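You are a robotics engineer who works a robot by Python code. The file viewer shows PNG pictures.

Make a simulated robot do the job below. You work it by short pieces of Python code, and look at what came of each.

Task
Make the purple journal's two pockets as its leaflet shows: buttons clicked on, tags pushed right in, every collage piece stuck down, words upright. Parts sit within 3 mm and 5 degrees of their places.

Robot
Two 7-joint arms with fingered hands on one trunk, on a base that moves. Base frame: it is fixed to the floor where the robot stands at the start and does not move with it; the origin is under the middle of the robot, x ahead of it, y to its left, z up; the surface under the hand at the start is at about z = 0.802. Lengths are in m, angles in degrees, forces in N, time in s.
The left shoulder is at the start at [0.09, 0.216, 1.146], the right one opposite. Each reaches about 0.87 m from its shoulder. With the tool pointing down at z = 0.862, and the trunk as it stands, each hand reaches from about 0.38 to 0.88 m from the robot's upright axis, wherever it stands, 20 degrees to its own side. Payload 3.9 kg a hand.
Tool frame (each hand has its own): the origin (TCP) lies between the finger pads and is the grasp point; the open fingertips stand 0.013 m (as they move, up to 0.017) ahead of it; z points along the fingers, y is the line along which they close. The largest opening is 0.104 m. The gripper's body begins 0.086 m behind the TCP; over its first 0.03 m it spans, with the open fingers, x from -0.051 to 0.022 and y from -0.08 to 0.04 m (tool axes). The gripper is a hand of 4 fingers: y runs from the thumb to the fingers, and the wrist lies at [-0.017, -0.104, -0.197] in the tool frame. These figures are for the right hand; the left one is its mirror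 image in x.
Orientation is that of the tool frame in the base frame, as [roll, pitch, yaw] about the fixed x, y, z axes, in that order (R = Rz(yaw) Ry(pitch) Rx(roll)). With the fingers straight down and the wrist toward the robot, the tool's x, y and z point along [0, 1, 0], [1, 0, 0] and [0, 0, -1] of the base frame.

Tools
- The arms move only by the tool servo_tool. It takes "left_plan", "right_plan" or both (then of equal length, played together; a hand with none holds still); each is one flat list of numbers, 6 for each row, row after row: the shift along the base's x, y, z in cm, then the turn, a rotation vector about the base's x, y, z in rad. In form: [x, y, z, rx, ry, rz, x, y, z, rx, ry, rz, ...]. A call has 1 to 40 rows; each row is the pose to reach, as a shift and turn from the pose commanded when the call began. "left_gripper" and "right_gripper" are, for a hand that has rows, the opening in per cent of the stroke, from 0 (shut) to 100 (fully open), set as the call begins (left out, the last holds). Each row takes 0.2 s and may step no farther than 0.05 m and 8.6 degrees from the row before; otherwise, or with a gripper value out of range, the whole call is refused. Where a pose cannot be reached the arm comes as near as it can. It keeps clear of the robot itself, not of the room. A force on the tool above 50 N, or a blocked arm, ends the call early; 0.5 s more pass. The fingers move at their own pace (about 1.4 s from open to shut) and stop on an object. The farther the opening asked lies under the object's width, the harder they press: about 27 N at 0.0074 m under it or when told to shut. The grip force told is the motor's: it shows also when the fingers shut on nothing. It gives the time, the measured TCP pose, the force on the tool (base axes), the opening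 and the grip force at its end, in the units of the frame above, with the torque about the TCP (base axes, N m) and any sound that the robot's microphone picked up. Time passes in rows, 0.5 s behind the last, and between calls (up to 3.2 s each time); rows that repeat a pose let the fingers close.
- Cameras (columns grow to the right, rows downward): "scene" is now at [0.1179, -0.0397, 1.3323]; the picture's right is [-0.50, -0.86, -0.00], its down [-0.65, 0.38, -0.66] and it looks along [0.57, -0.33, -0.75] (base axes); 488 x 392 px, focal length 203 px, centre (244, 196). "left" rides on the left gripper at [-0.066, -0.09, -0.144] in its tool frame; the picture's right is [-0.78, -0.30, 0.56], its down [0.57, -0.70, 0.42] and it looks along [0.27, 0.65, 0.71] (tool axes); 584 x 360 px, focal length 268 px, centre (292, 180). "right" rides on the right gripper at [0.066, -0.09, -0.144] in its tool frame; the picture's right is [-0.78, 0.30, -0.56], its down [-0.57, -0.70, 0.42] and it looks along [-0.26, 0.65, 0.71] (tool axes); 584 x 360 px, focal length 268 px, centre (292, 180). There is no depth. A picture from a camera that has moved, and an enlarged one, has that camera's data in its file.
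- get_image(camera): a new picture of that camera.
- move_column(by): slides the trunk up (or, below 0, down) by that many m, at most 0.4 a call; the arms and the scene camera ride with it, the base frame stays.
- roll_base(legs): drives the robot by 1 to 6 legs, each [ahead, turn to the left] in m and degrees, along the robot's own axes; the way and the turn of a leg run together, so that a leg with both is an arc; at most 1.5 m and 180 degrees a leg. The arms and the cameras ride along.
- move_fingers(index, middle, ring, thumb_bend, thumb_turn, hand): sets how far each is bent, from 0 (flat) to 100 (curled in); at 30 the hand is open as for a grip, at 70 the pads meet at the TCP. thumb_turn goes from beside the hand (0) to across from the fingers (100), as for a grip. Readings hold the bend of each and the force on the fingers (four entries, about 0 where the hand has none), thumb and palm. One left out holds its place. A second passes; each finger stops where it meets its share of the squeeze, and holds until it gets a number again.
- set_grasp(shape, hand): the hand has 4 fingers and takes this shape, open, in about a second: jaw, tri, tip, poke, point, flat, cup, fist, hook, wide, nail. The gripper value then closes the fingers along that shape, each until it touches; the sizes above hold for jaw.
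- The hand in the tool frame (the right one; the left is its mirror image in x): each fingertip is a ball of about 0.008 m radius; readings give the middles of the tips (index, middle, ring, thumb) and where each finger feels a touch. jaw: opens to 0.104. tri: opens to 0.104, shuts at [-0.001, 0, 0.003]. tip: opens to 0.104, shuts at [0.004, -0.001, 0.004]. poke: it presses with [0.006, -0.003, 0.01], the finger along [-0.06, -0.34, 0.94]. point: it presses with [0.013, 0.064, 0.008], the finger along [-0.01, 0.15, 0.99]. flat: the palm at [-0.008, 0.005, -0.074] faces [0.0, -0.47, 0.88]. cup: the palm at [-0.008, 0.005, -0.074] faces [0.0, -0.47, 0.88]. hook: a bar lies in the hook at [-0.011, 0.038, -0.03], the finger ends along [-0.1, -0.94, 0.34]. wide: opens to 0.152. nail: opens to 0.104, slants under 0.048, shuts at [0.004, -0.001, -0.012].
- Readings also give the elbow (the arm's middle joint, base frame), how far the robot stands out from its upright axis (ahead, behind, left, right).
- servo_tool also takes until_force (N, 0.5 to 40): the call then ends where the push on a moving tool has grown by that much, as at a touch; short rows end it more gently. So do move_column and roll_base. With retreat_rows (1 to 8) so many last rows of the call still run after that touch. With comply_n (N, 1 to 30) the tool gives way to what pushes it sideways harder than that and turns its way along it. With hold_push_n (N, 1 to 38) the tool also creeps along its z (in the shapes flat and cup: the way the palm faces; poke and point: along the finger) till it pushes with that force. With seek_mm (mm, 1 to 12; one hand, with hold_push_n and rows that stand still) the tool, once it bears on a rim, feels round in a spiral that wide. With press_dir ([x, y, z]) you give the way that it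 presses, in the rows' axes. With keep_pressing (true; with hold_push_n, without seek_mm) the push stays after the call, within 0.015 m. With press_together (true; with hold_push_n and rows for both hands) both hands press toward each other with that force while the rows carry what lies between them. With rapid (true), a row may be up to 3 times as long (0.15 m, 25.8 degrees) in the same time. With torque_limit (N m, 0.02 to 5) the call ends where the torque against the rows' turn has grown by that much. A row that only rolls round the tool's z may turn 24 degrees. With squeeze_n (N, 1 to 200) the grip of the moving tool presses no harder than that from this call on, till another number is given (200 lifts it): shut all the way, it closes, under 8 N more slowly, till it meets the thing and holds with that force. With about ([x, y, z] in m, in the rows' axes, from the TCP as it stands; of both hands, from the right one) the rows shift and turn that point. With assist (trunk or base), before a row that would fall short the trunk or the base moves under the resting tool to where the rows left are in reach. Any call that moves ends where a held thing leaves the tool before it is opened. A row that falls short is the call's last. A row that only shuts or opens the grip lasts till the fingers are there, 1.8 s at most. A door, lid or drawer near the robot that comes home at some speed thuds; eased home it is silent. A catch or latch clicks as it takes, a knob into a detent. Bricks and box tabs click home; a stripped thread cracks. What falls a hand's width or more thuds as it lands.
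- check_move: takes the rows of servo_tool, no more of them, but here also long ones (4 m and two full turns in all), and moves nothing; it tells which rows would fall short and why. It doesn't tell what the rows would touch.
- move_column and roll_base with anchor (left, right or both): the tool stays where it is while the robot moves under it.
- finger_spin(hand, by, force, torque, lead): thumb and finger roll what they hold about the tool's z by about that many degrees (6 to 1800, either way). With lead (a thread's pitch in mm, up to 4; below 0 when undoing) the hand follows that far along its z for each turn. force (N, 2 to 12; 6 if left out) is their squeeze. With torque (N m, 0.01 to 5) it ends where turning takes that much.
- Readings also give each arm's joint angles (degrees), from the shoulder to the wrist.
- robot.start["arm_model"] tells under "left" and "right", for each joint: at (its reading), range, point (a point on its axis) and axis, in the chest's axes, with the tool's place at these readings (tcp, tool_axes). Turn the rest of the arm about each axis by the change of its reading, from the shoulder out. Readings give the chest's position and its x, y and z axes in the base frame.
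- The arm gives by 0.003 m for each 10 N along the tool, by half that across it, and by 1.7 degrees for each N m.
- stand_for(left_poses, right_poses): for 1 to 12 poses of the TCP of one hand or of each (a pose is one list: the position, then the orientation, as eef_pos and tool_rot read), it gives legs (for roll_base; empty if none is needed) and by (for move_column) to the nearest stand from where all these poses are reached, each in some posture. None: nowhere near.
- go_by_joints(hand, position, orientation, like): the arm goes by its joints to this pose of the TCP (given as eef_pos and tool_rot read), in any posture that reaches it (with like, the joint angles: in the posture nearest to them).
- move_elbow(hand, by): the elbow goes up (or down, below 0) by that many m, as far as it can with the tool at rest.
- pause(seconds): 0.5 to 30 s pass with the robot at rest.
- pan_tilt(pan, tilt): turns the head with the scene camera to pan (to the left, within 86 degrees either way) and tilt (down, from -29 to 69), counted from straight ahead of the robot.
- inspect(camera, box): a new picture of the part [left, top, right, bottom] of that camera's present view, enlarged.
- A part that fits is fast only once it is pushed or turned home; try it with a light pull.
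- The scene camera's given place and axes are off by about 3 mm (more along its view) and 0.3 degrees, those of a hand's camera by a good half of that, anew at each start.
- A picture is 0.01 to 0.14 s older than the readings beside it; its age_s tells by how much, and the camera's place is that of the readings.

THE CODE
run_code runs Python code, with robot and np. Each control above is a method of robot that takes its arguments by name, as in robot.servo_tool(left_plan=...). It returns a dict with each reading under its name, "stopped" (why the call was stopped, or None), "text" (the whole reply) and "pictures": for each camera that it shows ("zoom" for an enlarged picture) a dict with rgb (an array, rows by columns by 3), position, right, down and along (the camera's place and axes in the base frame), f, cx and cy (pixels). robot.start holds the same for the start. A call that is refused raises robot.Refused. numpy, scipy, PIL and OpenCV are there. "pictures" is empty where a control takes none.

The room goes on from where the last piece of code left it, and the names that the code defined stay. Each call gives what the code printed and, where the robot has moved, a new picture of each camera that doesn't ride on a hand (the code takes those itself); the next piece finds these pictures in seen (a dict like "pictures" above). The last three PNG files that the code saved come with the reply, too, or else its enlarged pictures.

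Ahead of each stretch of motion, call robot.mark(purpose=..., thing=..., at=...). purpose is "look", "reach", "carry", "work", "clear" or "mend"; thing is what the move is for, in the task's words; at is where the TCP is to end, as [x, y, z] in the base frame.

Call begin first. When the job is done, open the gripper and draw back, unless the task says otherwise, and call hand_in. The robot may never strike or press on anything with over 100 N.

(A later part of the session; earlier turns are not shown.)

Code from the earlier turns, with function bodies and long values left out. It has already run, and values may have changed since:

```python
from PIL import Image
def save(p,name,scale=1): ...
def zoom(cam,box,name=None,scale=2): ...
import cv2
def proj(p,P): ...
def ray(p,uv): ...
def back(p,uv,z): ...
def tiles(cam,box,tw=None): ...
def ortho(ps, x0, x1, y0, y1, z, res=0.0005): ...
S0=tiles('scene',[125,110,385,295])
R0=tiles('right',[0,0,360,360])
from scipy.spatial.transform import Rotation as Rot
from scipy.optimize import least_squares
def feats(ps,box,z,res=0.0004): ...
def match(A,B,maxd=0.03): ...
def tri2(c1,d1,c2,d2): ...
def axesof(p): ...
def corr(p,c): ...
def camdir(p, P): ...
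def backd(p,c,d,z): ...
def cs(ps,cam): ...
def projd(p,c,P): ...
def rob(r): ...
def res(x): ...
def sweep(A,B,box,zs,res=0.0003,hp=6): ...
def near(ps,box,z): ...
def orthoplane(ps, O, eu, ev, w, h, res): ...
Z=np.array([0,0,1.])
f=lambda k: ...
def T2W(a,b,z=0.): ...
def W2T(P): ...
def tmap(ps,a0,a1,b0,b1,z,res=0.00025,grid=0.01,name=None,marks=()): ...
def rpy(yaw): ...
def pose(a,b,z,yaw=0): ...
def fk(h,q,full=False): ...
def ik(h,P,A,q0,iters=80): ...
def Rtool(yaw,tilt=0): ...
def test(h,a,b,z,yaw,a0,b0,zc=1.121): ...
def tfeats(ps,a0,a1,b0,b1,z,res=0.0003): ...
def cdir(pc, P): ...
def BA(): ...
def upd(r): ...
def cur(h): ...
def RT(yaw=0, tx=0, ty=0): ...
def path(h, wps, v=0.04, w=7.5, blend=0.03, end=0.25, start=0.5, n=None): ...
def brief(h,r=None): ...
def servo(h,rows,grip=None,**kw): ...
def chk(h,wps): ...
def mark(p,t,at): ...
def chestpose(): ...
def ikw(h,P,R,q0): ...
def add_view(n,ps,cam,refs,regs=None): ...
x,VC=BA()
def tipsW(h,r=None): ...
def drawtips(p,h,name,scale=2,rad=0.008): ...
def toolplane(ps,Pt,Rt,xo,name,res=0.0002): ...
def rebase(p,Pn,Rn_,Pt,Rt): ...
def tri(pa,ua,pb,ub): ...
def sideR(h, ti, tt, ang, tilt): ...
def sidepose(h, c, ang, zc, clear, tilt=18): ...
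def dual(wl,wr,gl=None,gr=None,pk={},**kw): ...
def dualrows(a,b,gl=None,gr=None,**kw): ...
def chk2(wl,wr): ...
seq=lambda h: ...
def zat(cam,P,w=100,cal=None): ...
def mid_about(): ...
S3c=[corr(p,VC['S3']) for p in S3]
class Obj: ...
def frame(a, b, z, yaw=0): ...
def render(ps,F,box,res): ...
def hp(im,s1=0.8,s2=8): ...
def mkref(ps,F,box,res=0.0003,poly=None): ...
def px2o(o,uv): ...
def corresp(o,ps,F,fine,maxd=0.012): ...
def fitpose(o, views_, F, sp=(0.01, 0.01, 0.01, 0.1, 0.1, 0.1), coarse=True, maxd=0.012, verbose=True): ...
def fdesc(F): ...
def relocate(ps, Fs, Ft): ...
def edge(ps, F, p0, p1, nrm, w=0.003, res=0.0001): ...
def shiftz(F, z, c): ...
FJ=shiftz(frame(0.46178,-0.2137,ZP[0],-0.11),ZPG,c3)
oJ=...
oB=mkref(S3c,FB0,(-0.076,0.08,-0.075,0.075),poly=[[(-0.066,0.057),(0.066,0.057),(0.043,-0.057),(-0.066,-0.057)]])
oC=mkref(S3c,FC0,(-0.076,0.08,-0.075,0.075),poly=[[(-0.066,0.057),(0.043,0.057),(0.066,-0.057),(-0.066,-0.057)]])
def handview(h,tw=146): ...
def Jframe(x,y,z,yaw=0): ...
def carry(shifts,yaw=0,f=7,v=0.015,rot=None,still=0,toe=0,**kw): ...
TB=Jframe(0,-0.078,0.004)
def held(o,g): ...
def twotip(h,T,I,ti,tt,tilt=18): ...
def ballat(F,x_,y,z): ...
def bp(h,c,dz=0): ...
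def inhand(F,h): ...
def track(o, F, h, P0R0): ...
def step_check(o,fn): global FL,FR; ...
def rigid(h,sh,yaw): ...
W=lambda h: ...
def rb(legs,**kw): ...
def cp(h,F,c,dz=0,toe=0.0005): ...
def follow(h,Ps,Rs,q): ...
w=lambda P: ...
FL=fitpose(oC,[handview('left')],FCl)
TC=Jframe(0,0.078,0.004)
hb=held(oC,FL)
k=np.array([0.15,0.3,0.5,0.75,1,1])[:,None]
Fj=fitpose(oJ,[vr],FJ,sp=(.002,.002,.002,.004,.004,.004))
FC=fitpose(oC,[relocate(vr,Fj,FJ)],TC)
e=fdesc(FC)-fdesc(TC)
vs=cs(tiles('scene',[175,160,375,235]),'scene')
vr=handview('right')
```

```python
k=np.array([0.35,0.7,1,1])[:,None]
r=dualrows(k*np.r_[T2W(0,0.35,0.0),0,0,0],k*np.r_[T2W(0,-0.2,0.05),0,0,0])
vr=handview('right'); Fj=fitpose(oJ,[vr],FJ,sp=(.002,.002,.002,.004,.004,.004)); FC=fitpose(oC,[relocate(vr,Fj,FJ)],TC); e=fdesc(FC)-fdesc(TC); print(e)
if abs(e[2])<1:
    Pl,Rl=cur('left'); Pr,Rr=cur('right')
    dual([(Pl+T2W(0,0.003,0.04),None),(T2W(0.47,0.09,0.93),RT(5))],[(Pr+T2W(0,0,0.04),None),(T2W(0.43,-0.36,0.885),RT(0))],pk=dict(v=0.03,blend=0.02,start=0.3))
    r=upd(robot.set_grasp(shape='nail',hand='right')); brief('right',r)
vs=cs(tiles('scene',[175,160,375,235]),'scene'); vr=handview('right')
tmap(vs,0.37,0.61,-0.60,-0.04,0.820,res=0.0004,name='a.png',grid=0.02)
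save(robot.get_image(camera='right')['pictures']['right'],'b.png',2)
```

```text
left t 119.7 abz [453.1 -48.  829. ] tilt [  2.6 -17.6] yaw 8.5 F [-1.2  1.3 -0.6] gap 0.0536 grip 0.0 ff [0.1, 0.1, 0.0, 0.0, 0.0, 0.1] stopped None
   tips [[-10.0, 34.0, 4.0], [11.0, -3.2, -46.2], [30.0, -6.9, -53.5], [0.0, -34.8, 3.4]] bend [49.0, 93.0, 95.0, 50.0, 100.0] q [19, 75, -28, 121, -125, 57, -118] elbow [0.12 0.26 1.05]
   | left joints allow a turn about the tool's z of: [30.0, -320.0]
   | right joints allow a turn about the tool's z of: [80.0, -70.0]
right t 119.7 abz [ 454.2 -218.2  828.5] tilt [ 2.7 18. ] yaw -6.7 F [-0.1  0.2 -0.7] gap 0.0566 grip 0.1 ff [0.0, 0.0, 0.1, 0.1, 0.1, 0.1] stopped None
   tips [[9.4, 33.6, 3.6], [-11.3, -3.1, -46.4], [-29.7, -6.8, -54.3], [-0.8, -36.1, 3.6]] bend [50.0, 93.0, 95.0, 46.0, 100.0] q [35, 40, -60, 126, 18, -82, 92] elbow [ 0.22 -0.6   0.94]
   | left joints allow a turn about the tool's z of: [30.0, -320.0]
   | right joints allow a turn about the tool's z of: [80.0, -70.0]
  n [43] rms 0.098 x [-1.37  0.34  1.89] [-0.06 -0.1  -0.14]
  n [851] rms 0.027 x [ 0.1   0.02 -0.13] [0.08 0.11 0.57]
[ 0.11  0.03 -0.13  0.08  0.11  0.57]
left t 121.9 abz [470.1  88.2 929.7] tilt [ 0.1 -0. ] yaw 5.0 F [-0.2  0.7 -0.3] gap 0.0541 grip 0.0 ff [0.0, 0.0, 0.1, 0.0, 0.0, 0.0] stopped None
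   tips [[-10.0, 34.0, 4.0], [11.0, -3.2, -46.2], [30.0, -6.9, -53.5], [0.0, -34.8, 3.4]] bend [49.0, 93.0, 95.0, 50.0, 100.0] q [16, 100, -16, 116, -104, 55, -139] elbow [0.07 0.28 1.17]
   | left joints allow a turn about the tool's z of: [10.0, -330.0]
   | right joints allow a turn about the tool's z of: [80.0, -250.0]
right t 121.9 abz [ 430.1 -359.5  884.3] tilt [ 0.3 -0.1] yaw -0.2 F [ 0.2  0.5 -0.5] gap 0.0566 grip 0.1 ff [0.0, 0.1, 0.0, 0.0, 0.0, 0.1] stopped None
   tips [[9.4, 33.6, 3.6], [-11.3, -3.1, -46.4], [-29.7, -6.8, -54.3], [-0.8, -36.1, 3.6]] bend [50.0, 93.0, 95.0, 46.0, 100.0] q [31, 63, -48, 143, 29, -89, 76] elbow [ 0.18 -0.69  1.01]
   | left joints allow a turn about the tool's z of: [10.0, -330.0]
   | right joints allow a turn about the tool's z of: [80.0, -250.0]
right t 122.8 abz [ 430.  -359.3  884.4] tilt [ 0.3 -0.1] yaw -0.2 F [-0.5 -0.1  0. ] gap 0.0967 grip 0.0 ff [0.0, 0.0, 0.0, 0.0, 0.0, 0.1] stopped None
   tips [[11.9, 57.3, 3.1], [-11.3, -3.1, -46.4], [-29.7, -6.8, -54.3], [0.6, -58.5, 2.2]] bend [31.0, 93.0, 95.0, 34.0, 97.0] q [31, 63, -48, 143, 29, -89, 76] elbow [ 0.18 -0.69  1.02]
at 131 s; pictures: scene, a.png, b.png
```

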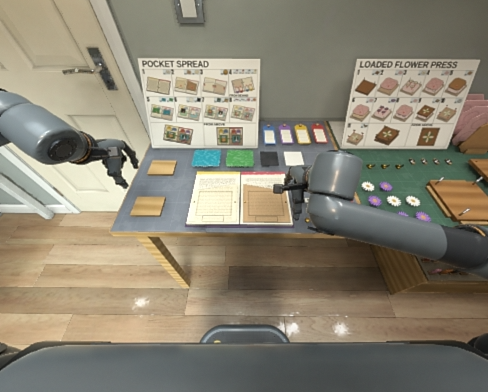

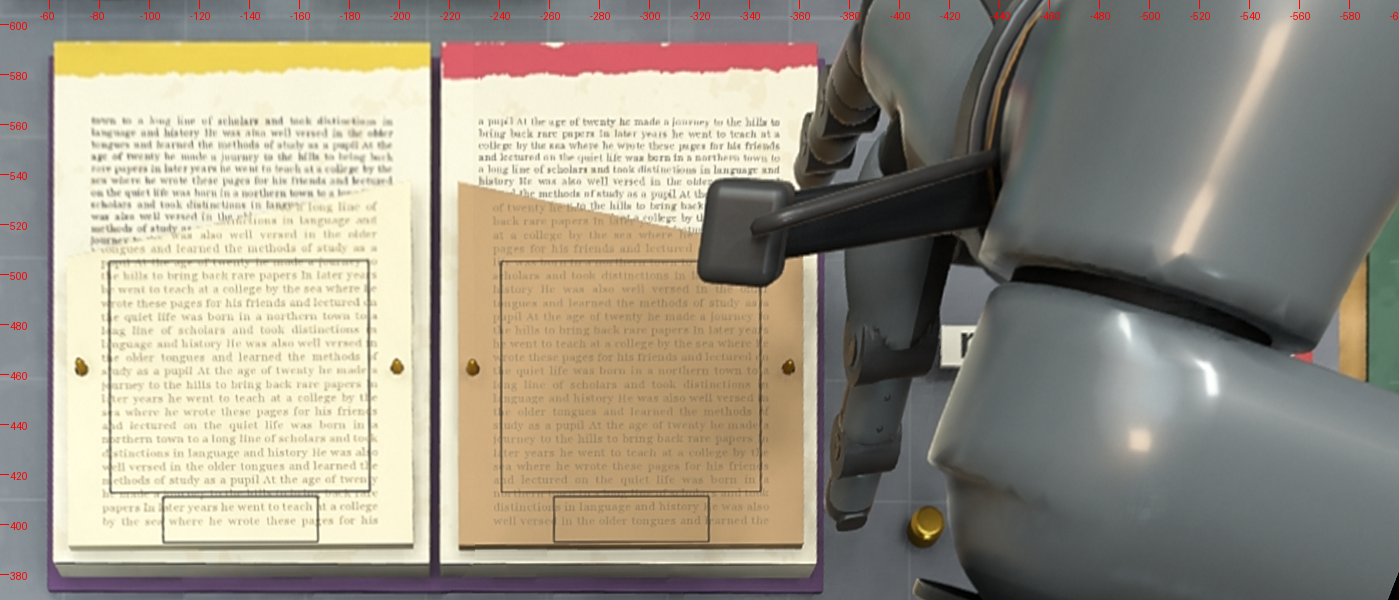

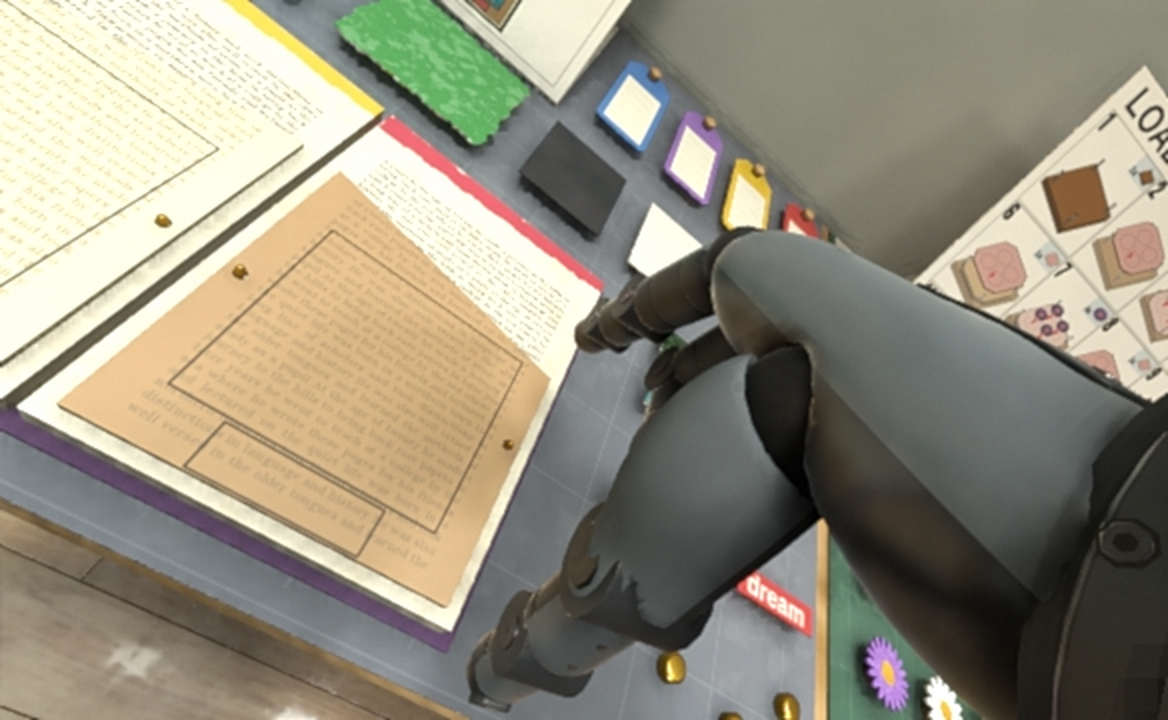

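```python
R0c=[corr(p,VC['R0']) for p in R0]; S0c=[corr(p,VC['S0']) for p in S0]
btn0=[(0.404,-0.411),(0.415,-0.475),(0.404,-0.517),(0.426,-0.555)]
def circ(p,c,z,r,n=40):
    t=np.linspace(0,2*np.pi,n); return np.array([T2W(c[0]+r*np.cos(a),c[1]+r*np.sin(a),z) for a in t])
def silfit(ps,c,z0,h,r,thr=25,show=None):
    # centre of an upright cylinder from its outline (saturation mask) in one view
    res=0.0001; zc=z0+h/2; box=(-0.016,0.016,-0.016,0.016); F=frame(c[0],c[1],zc)
    im=render(ps,F,box,res); hsv=im.astype(int); m=((hsv[...,0]-hsv[...,2])>thr).astype(np.uint8)
    m=cv2.morphologyEx(m,cv2.MORPH_CLOSE,np.ones((9,9))); cn,_=cv2.findContours(m,cv2.RETR_EXTERNAL,cv2.CHAIN_APPROX_NONE); cn=cv2.convexHull(max(cn,key=cv2.contourArea))
    (cx,cy),(w,hh),ang=cv2.minAreaRect(cn); M=cv2.moments(cn); cx,cy=M['m10']/M['m00'],M['m01']/M['m00']
    d=F[0]-ps[0]['position']; k=np.hypot(d[0],d[1])/-d[2]
    cv2.polylines(im,[cn],True,(255,0,255),1)
    return (c[0]+0.016-(cy+.5)*res,c[1]+0.016-(cx+.5)*res,min(w,hh)*res,(max(w,hh)-min(w,hh))*res/k),im
ims=[]
for ps in(S3c,S0c,R0c):
    row=[]
    for c in btn0:
        try: o,im=silfit(ps,c,0.802,0.008,0.007,thr=12); print(np.round(np.array(o)*1000,1),end=' ')
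        except Exception as e: im=np.zeros((320,320,3),np.uint8)
        row.append(im)
    print(); ims.append(np.hstack(row))
Image.fromarray(np.vstack(ims)).save('a.png')
chk('right',[(T2W(0.404,-0.411,0.84),RT(0)),(T2W(0.404,-0.411,0.803),None),(T2W(0.404,-0.411,0.85),None),(T2W(0.462,-0.073,0.85),None),(T2W(0.462,-0.073,0.82),None),(T2W(0.415,-0.475,0.85),None),(T2W(0.415,-0.475,0.803),None),(T2W(0.404,-0.517,0.85),None),(T2W(0.404,-0.517,0.803),None),(T2W(0.426,-0.555,0.85),None)])
```

```text
[ 407.8 -415.2   14.4    5. ] [ 417.8 -479.6   14.3    5.5] [ 406.7 -522.2   14.3    5.7] [ 428.9 -559.9   14.3    5.6] 
[ 407.9 -415.6   14.3    5.8] [ 417.9 -480.    14.3    6. ] [ 406.9 -522.8   14.2    6.3] [ 429.  -560.5   14.3    6.3] 
[ 407.6 -414.9   14.4    4.3] [ 417.7 -479.4   14.3    4.9] [ 406.5 -521.5   13.8    3.7] [ 415.9 -560.     2.3   43.6] 
every row is in reach
right fingertips at the last pose, as now bent (base frame): [[0.402, -0.606, 0.848], [0.339, -0.62, 0.897], [0.332, -0.638, 0.905], [0.284, -0.601, 0.85]]
at 133 s; pictures: scene, a.png
```

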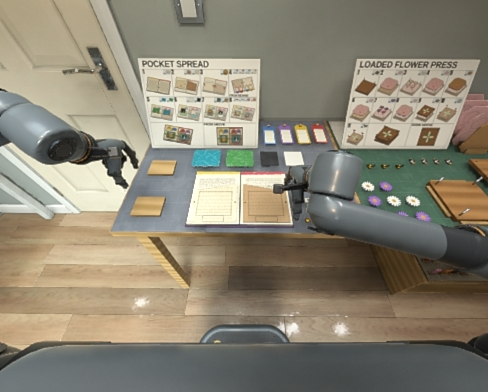

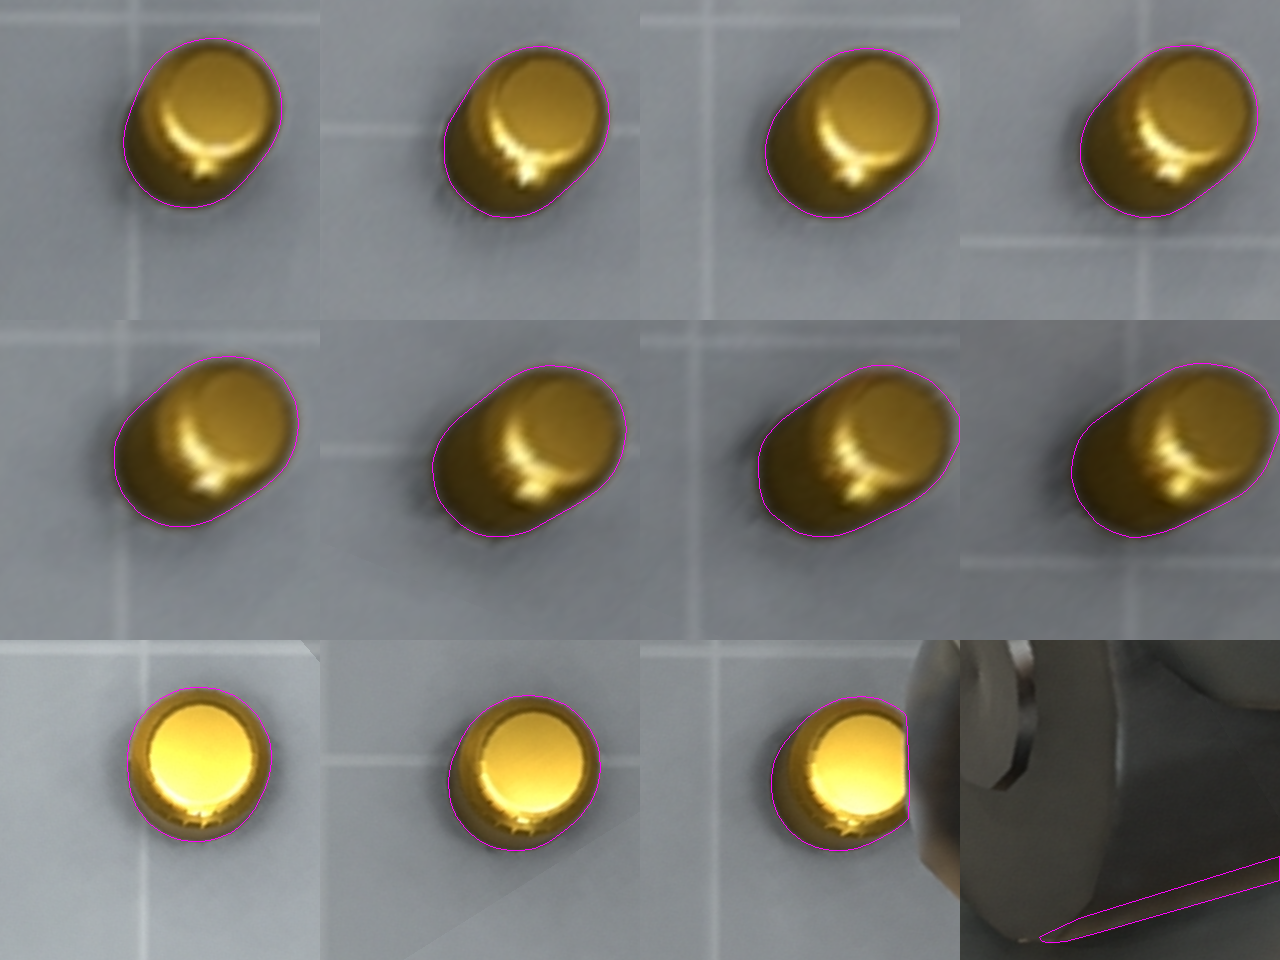

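```python
BT=[(0.4076,-0.4149),(0.4177,-0.4793),(0.4066,-0.5218),(0.4288,-0.5595)]
def tcpfor(c,z,R,off=(0.004,-0.001,0)): return T2W(c[0],c[1],z)-R.apply(off)
R=RT(0)
mark('reach','button',tcpfor(BT[0],0.806,R))
servo('right',path('right',[(tcpfor(BT[0],0.85,R),R),(tcpfor(BT[0],0.822,R),None)],v=0.015),grip=24)
print(np.round(W2T(tipsW('right'))[[0,3]]*1000,1))
drawtips(zat('right',cur('right')[0],140),'right','a.png')
drawtips(zat('scene',cur('right')[0],82),'right','b.png')
print(silfit([zat('right',T2W(*BT[0],0.806),98)],BT[0],0.802,0.006,0.007,thr=12)[0])
```

```text
right t 136.4 abz [ 408.7 -419.9  822.7] tilt [-0.2 -0. ] yaw -0.1 F [-0.1 -0.6  0.3] gap 0.0255 grip 0.0 ff [0.0, 0.1, 0.0, 0.0, 0.0, 0.0] stopped None
   tips [[8.4, 20.1, -12.0], [-10.9, -2.6, -45.1], [-29.7, -6.8, -54.3], [1.2, -20.6, -12.8]] bend [71.0, 93.0, 95.0, 50.0, 100.0] q [-2, 48, -30, 141, 11, -83, 52] elbow [ 0.05 -0.66  0.92]
   | right joints allow a turn about the tool's z of: [40.0, -250.0]
[[ 428.7 -411.5  834.8]
 [ 388.  -418.6  835.4]]
(0.4089880158825173, -0.416648368649986, 0.01443795623779297, np.float64(0.005394116251669551))
at 136 s; pictures: scene, a.png, b.png
```

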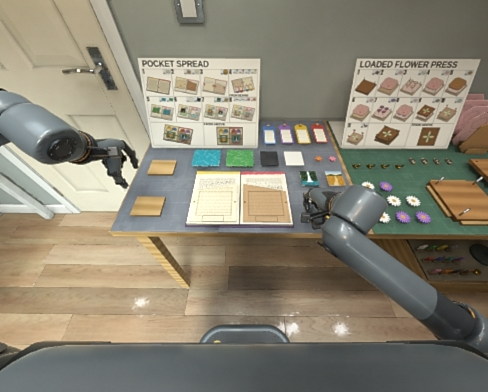

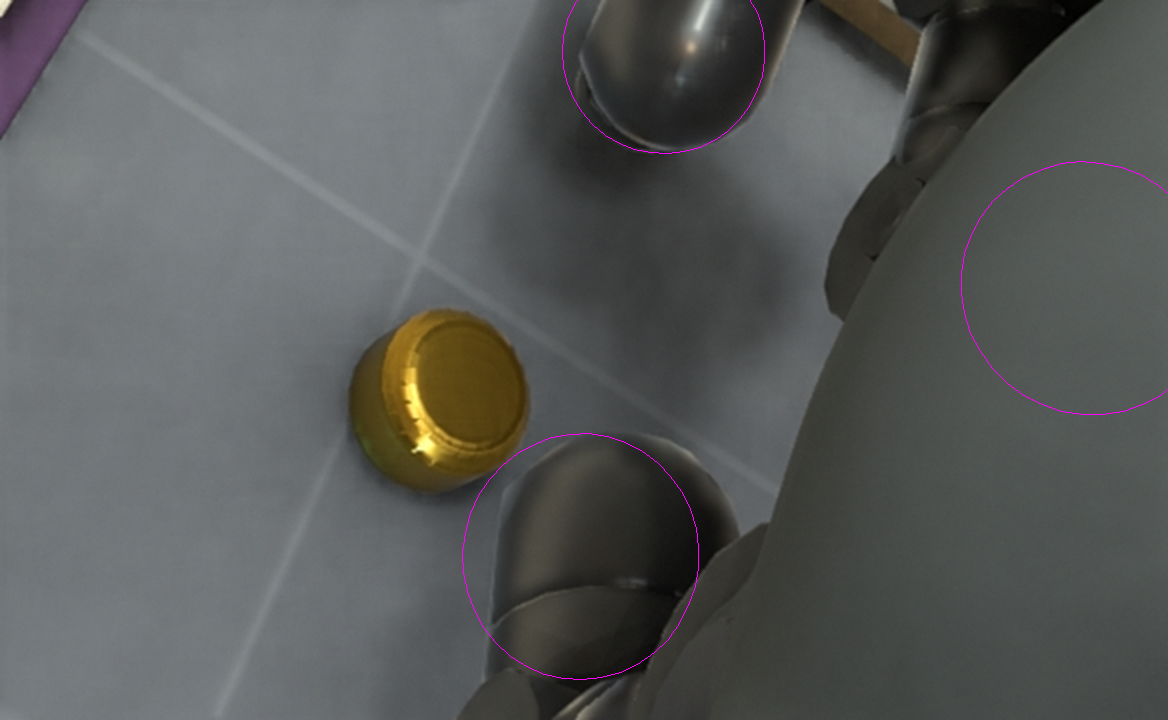

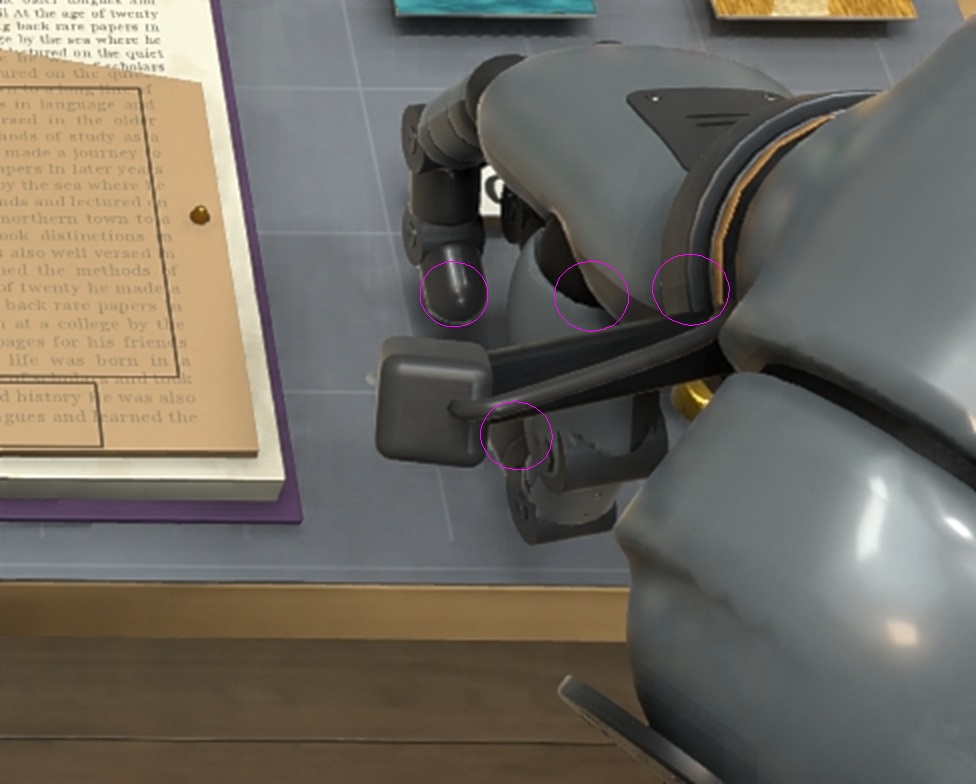

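```python
P,R=cur('right')
servo('right',path('right',[(np.r_[P[:2],0.807],None)],v=0.008,end=0.5))
servo('right',np.array([[0,0,-0.15*i,0,0,0] for i in range(1,9)]),until_force=2.5)
drawtips(zat('right',cur('right')[0],140),'right','a.png')
servo('right',np.zeros((3,6)),grip=0,squeeze_n=5,hold_push_n=3)
drawtips(zat('right',cur('right')[0],140),'right','b.png')
```

```text
right t 137.4 abz [ 409.3 -418.2  807.8] tilt [-0.2 -0. ] yaw -0.1 F [ 0.3 -0.5 -0.2] gap 0.0255 grip 0.1 ff [0.0, 0.0, 0.0, 0.1, 0.0, 0.0] stopped None
   tips [[8.4, 20.1, -12.0], [-10.9, -2.6, -45.1], [-29.7, -6.8, -54.3], [1.2, -20.6, -12.8]] bend [71.0, 93.0, 95.0, 50.0, 100.0] q [-3, 48, -31, 140, 9, -81, 52] elbow [ 0.05 -0.66  0.92]
   | right joints allow a turn about the tool's z of: [70.0, -250.0]
right t 139.8 abz [ 408.2 -418.7  798.4] tilt [-0.2 -0. ] yaw -0.1 F [ 0.3 -0.5  0.9] gap 0.0256 grip 0.1 ff [1.0, 0.0, 0.0, 0.0, 0.0, 0.0] stopped stopped in row 8 (right hand): the force on the tool changed by as much as was asked; the commanded pose now lies on the row's line, as far along as the tool got
   tips [[9.7, 18.5, -12.1], [-10.9, -2.6, -45.1], [-29.7, -6.8, -54.3], [1.2, -20.6, -12.8]] bend [71.0, 93.0, 95.0, 50.0, 100.0] q [-4, 47, -32, 138, 8, -79, 53] elbow [ 0.05 -0.66  0.91]
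   | right joints allow a turn about the tool's z of: [50.0, -250.0]
   | stopped in row 8 (right hand): the force on the tool changed by as much as was asked; the commanded pose now lies on the row's line, as far along as the tool got
right t 141.9 abz [ 407.7 -419.9  796.1] tilt [-0.3 -0. ] yaw -0.1 F [ 0.4 -0.2  4.4] gap 0.0087 grip 4.5 ff [5.7, 0.0, 0.0, 0.0, 4.9, 0.0] stopped None
   tips [[7.8, 9.1, -12.2], [-10.5, -3.2, -55.6], [-29.9, -5.8, -61.7], [1.1, -16.2, -14.5]] bend [75.0, 100.0, 100.0, 50.0, 100.0] q [-4, 47, -32, 138, 8, -79, 53] elbow [ 0.05 -0.66  0.92]
   | right joints allow a turn about the tool's z of: [70.0, -250.0]
at 142 s; pictures: scene, a.png, b.png
```

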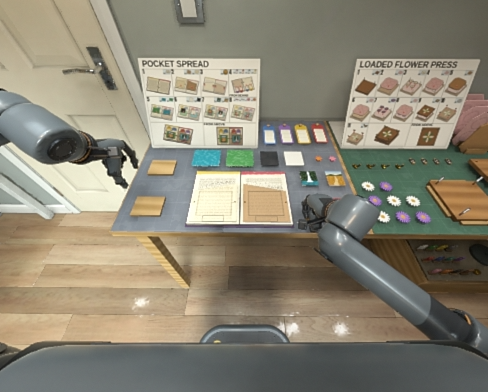

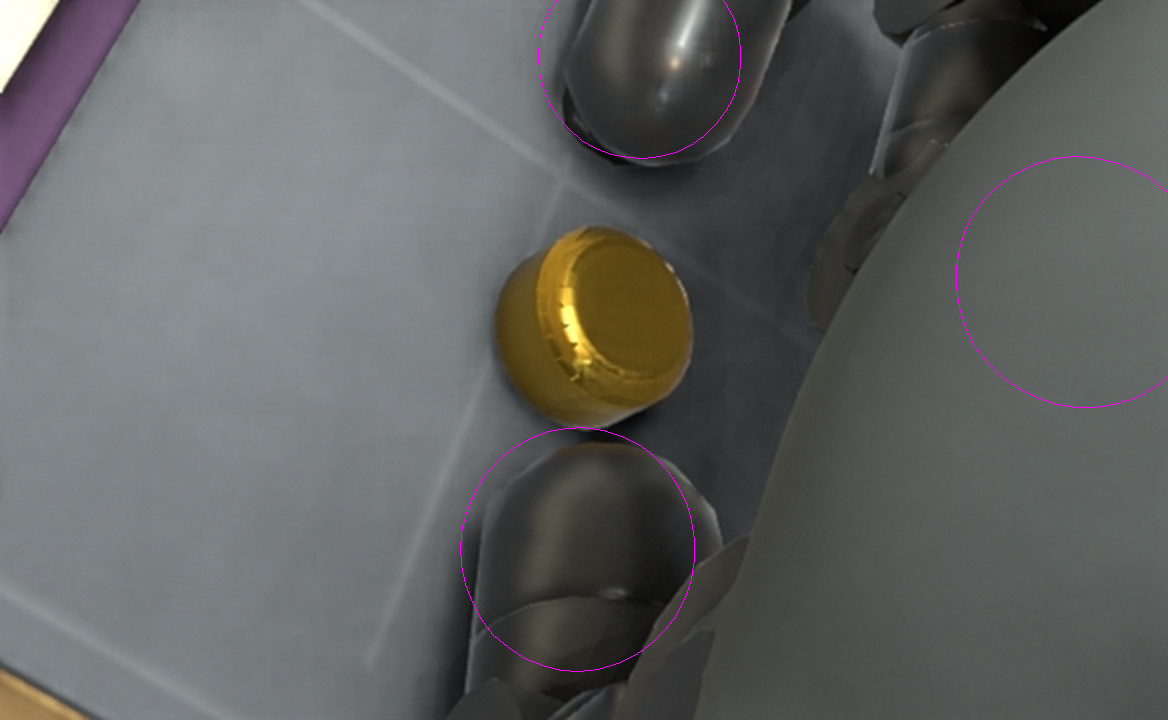

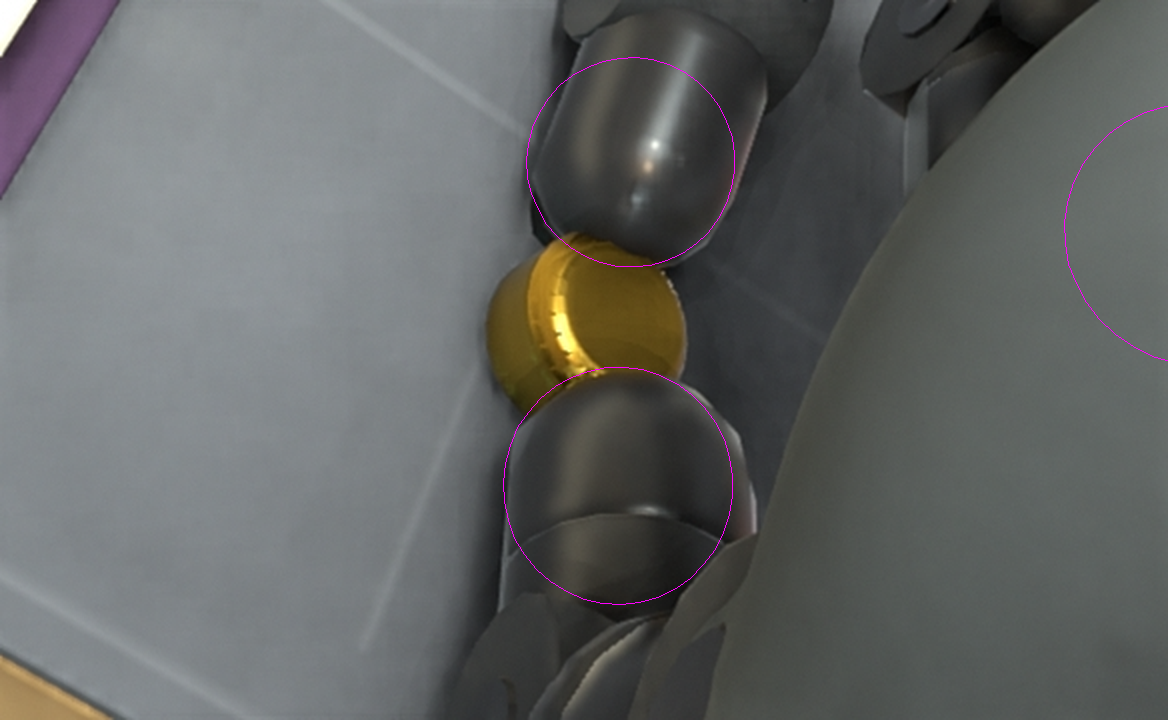

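```python
P0,R0_=cur('right')
mark('carry','button',tcpfor((0.4620,-0.3547),0.816,RT(0)))
r=servo('right',np.array([[0,0,z,0,0,0] for z in(0.3,0.9,1.7,2.5,3.3,3.9)]))
drawtips(zat('right',cur('right')[0],140),'right','a.png')
drawtips(zat('scene',cur('right')[0],82),'right','b.png')
```

```text
right t 143.5 abz [ 407.9 -420.3  837. ] tilt [-0.2  0. ] yaw 0.3 F [0.5 0.4 0.9] gap 0.0082 grip 4.9 ff [3.9, 0.0, 0.1, 0.1, 3.9, 0.1] stopped None
   tips [[7.8, 9.1, -12.2], [-10.5, -3.2, -55.6], [-29.9, -5.8, -61.7], [1.1, -16.2, -14.5]] bend [75.0, 100.0, 100.0, 50.0, 100.0] q [-2, 48, -28, 143, 13, -85, 51] elbow [ 0.06 -0.66  0.92]
   | right joints allow a turn about the tool's z of: [40.0, -250.0]
at 144 s; pictures: scene, a.png, b.png
```

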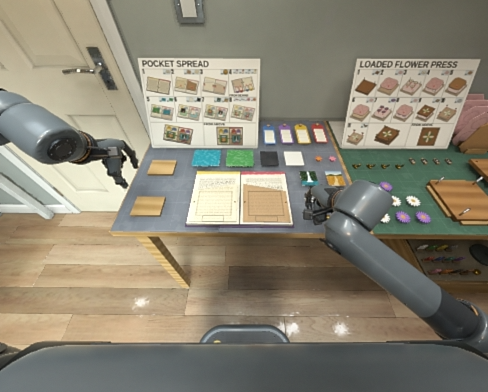

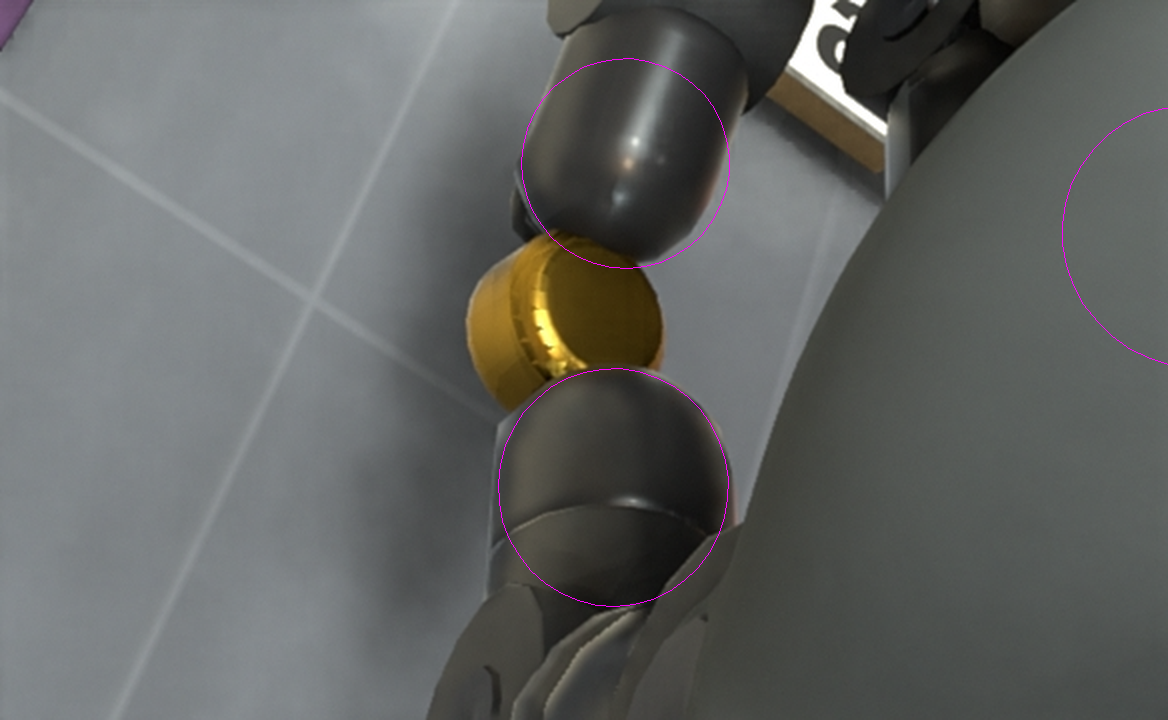

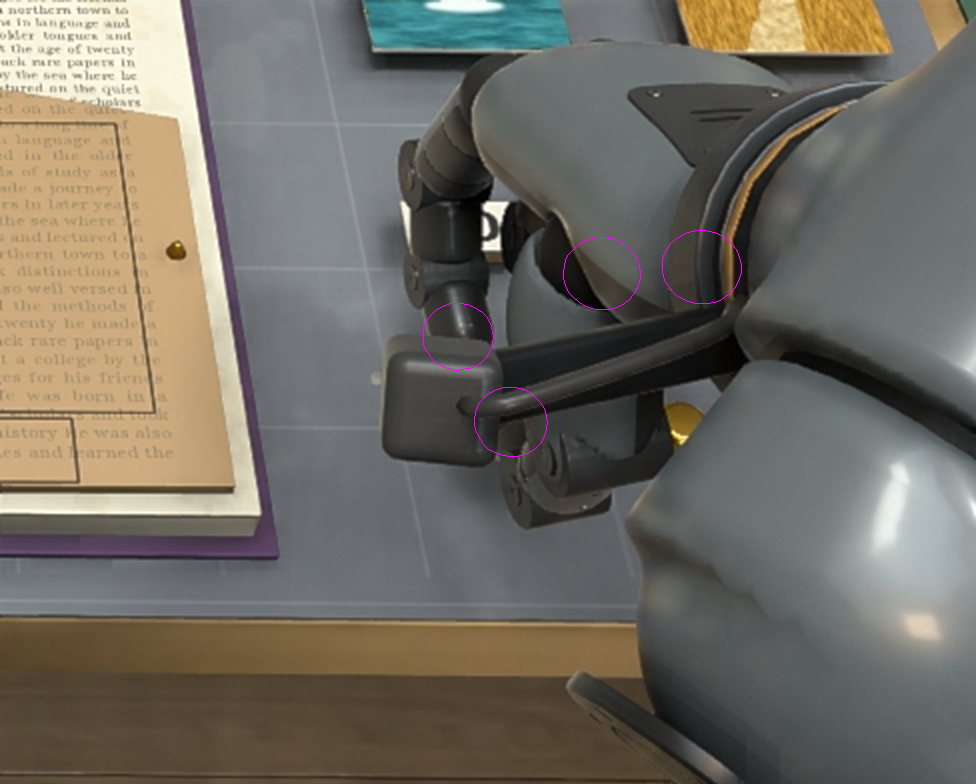

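```python
PEG=[Jframe(0,y,0.004)[0] for y in(-0.141,-0.015,0.015,0.141)]
print([np.round(W2T(p)*1000,1) for p in PEG])
def regview(h,tw=146,box=None):
    v=handview(h,tw) if box is None else cs(tiles(h,box,tw=tw),h)
    return v
def register(v,verbose=False):
    # camera correction from the page and both pockets; returns (seen frame, true frame)
    D=[]; x=np.zeros(6); O0=FJ[0]; sp=np.array([.002,.002,.002,.004,.004,.004])
    mv=lambda F,x:(O0+x[:3]+Rot.from_rotvec(x[3:]).apply(F[0]-O0),Rot.from_rotvec(x[3:])*F[1])
    for fine in(False,True,True):
        D=[]
        for o,F in REFS:
            c=corresp(o,v,mv(F,x),fine,0.004)
            if c is not None and len(c[0])>=15:
                d=c[1]-v[0]['position']; D.append((F[0]+F[1].apply(c[0]),d/np.linalg.norm(d,axis=1,keepdims=True)))
        if not D: print('no registration'); return (FJ,FJ)
        X=np.vstack([d[0] for d in D]); dd=np.vstack([d[1] for d in D])
        res=lambda x:np.r_[x/sp,rob(np.cross(O0+x[:3]+Rot.from_rotvec(x[3:]).apply(X-O0)-v[0]['position'],dd).ravel()/0.00015)]
        s=least_squares(res,x,x_scale=sp); x=s.x
    print('  reg n',[len(d[0]) for d in D],'rms',round(float(np.std(s.fun[6:]))*0.15,3),np.round(W2T(x[:3])*1000,2),np.round(np.degrees(x[3:]),2))
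    return (mv(FJ,x),FJ)
import copy
def submask(o,polys):
    q=copy.copy(o); m=np.zeros_like(o.mask)
    for p in polys: cv2.fillPoly(m,[np.round(np.array([[(o.box[3]-y)/o.res,(o.box[1]-x)/o.res] for x,y in p])).astype(np.int32)],255)
    s=m[o.kp[:,1].astype(int),o.kp[:,0].astype(int)]>0; q.kp=o.kp[s]; q.d=o.d[s]
    q.pts=cv2.goodFeaturesToTrack(cv2.cvtColor(o.im,cv2.COLOR_RGB2GRAY),700,0.02,9,mask=m&o.mask)[:,0]; return q
oJtop=submask(oJ,[[(0.056,0.14),(0.13,0.14),(0.13,-0.14),(0.056,-0.14),(0.082,-0.015),(0.082,0.015)]])
# pockets' true frames, from the scene view taken after placing them
Fj=fitpose(oJtop,[vs],FJ,sp=(.002,.002,.002,.002,.002,.002),maxd=0.004); v_=relocate(vs,Fj,FJ)
FB=fitpose(oB,[v_],TB,sp=(.002,.002,.0001,.001,.001,.02),maxd=0.004); FC=fitpose(oC,[v_],TC,sp=(.002,.002,.0001,.001,.001,.02),maxd=0.004)
REFS=[(oJtop,FJ),(oB,FB),(oC,FC)]
BOFF=np.array([0.0045,-0.0025,-0.0054])   # button's bottom middle in the tool frame
R=RT(0); G=PEG[0]+0.009*Z-R.apply(BOFF)
servo('right',path('right',[(np.r_[G[:2],0.838],R),(G,None)],v=0.02,blend=0.01))
def btnview(peg,zb=None,name='a.png',boff=None):
    v=handview('right'); Fs,Ft=register(v); P,R=cur('right'); p=zat('right',P+R.apply([0.004,0,-0.008]),98)
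    Bn=P+R.apply(BOFF if boff is None else boff); D=Ft[1]*Fs[1].inv(); Bw=Ft[0]+D.apply(Bn-Fs[0]); p=relocate([p],Fs,Ft)[0]
    t=W2T(Bw); pg=W2T(peg); print('button guess',np.round(t*1000,1),'peg',np.round(pg*1000,1))
    tmap([p],pg[0]-0.02,pg[0]+0.02,pg[1]-0.02,pg[1]+0.02,t[2],res=0.00005,grid=0.005,name=name,marks=[W2T(circ(None,pg,0,0.007))[:,:2],pg[:2]])
    return p,t
p,t=btnview(PEG[0]); save(p,'b.png',2)
```

```text
[array([ 462. , -354.7,  820. ]), array([ 462.3, -228.7,  820. ]), array([ 462.3, -198.7,  820. ]), array([462.6, -72.7, 820. ])]
  n [600] rms 0.046 x [-0.08 -0.27  0.13] [-0.01  0.01  0.01]
  n [661] rms 0.048 x [ 0.18 -0.37  0.07] [ 0.07 -0.08  0.27]
  n [852] rms 0.029 x [-0.18  0.12  0.04] [-0.03  0.    0.43]
right t 145.3 abz [ 464.1 -357.7  820.8] tilt [ 0.  -0.1] yaw -0.2 F [ 0.  -0.2  1.2] gap 0.0082 grip 5.0 ff [3.9, 0.0, 0.0, 0.0, 3.9, 0.0] stopped None
   tips [[7.8, 9.1, -12.2], [-10.5, -3.2, -55.6], [-29.9, -5.8, -61.7], [1.1, -16.2, -14.5]] bend [75.0, 100.0, 100.0, 50.0, 100.0] q [14, 38, -39, 129, 10, -88, 55] elbow [ 0.14 -0.61  0.9 ]
   | right joints allow a turn about the tool's z of: [40.0, -250.0]
  reg n [340, 661, 64] rms 0.044 [-1.15  0.53  0.69] [ 0.08  0.05 -0.1 ]
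button guess [ 462.9 -353.7  825.7] peg [ 462.  -354.7  820. ]
at 145 s; pictures: scene, a.png, b.png
```

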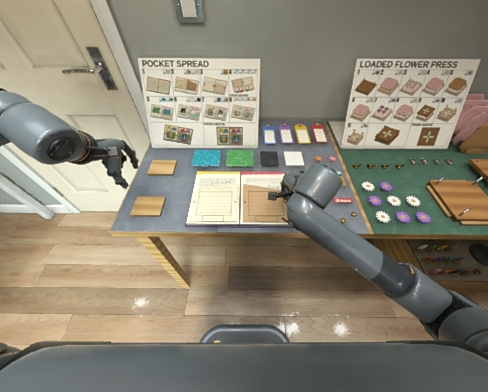

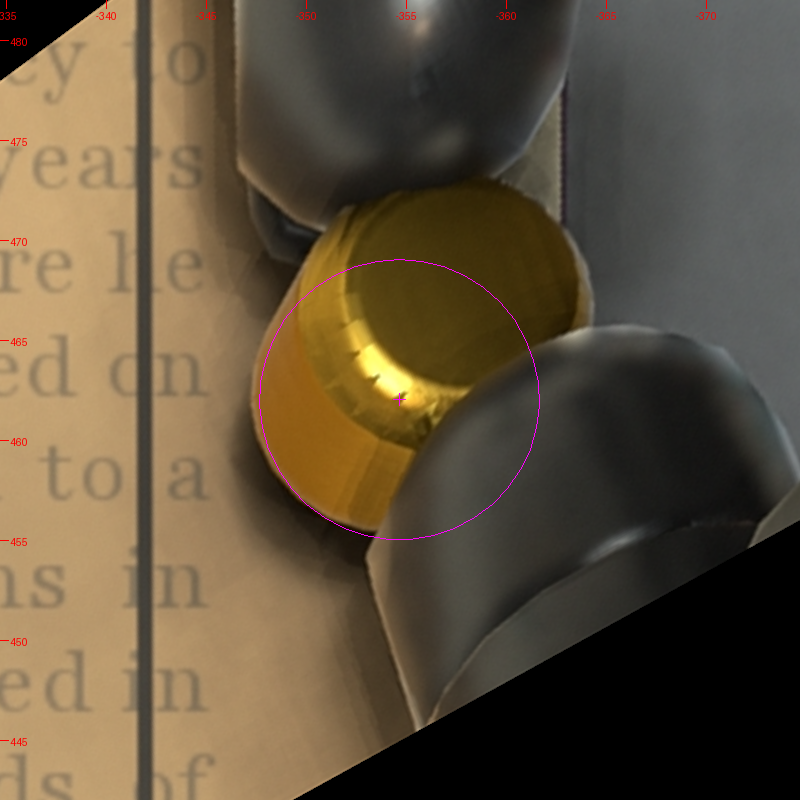

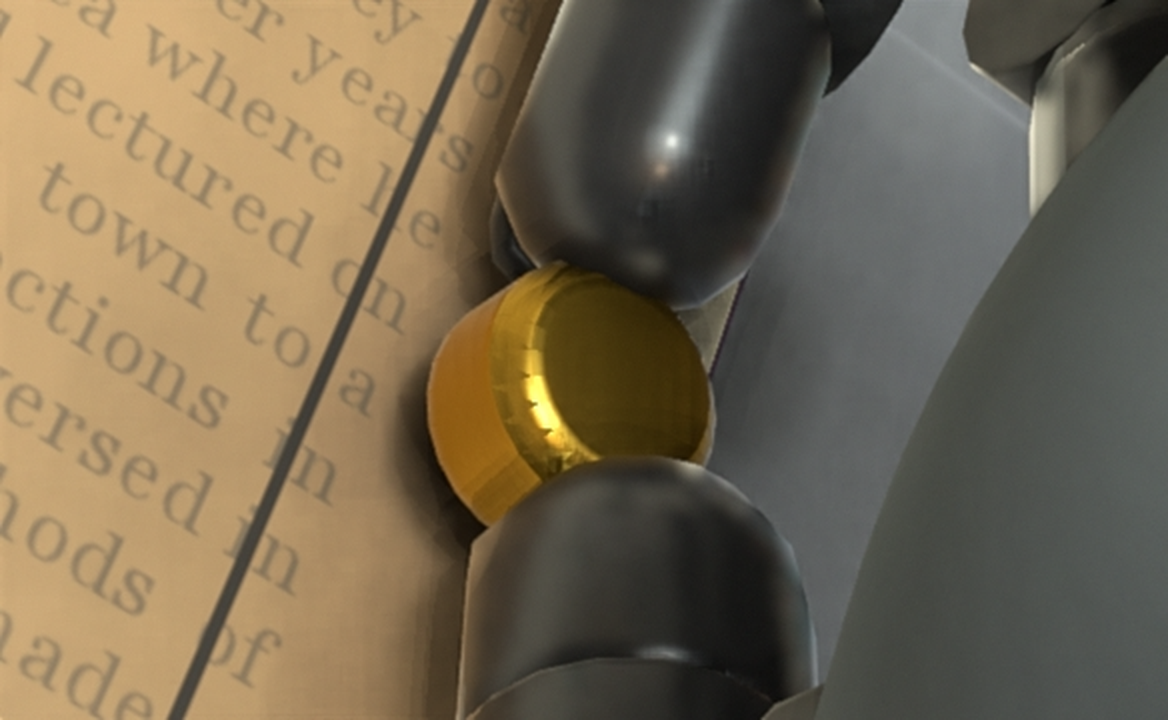

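```python
mark('carry','button',cur('right')[0]-0.006*Z)
rows=np.array([np.r_[T2W(-0.03,-0.03,0)*min(1,i),0,0,0]+[0,0,-0.08*i,0,0,0] for i in range(1,11)])
r=servo('right',rows,until_force=4)
p,t=btnview(PEG[0]); save(p,'b.png',2)
```

```text
right t 148.1 abz [ 464.3 -360.   814.9] tilt [-0.1 -0.1] yaw -0.2 F [-0.8 -0.8  0.8] gap 0.0082 grip 4.8 ff [4.9, 0.0, 0.0, 0.0, 4.9, 0.0] stopped stopped in row 10 (right hand): the force on the tool changed by as much as was asked; the commanded pose now lies on the row's line, as far along as the tool got
   tips [[7.8, 9.1, -12.2], [-10.5, -3.2, -55.6], [-29.9, -5.8, -61.7], [-0.5, -16.1, -12.7]] bend [75.0, 100.0, 100.0, 50.0, 100.0] q [14, 38, -39, 128, 9, -87, 55] elbow [ 0.13 -0.61  0.9 ]
   | right joints allow a turn about the tool's z of: [40.0, -250.0]
   | heard: snap
   | stopped in row 10 (right hand): the force on the tool changed by as much as was asked; the commanded pose now lies on the row's line, as far along as the tool got
  reg n [327, 649, 45] rms 0.046 [-1.04  1.8  -0.13] [ 0.05 -0.08  0.03]
button guess [ 462.8 -357.3  820.6] peg [ 462.  -354.7  820. ]
at 148 s; pictures: scene, a.png, b.png
```

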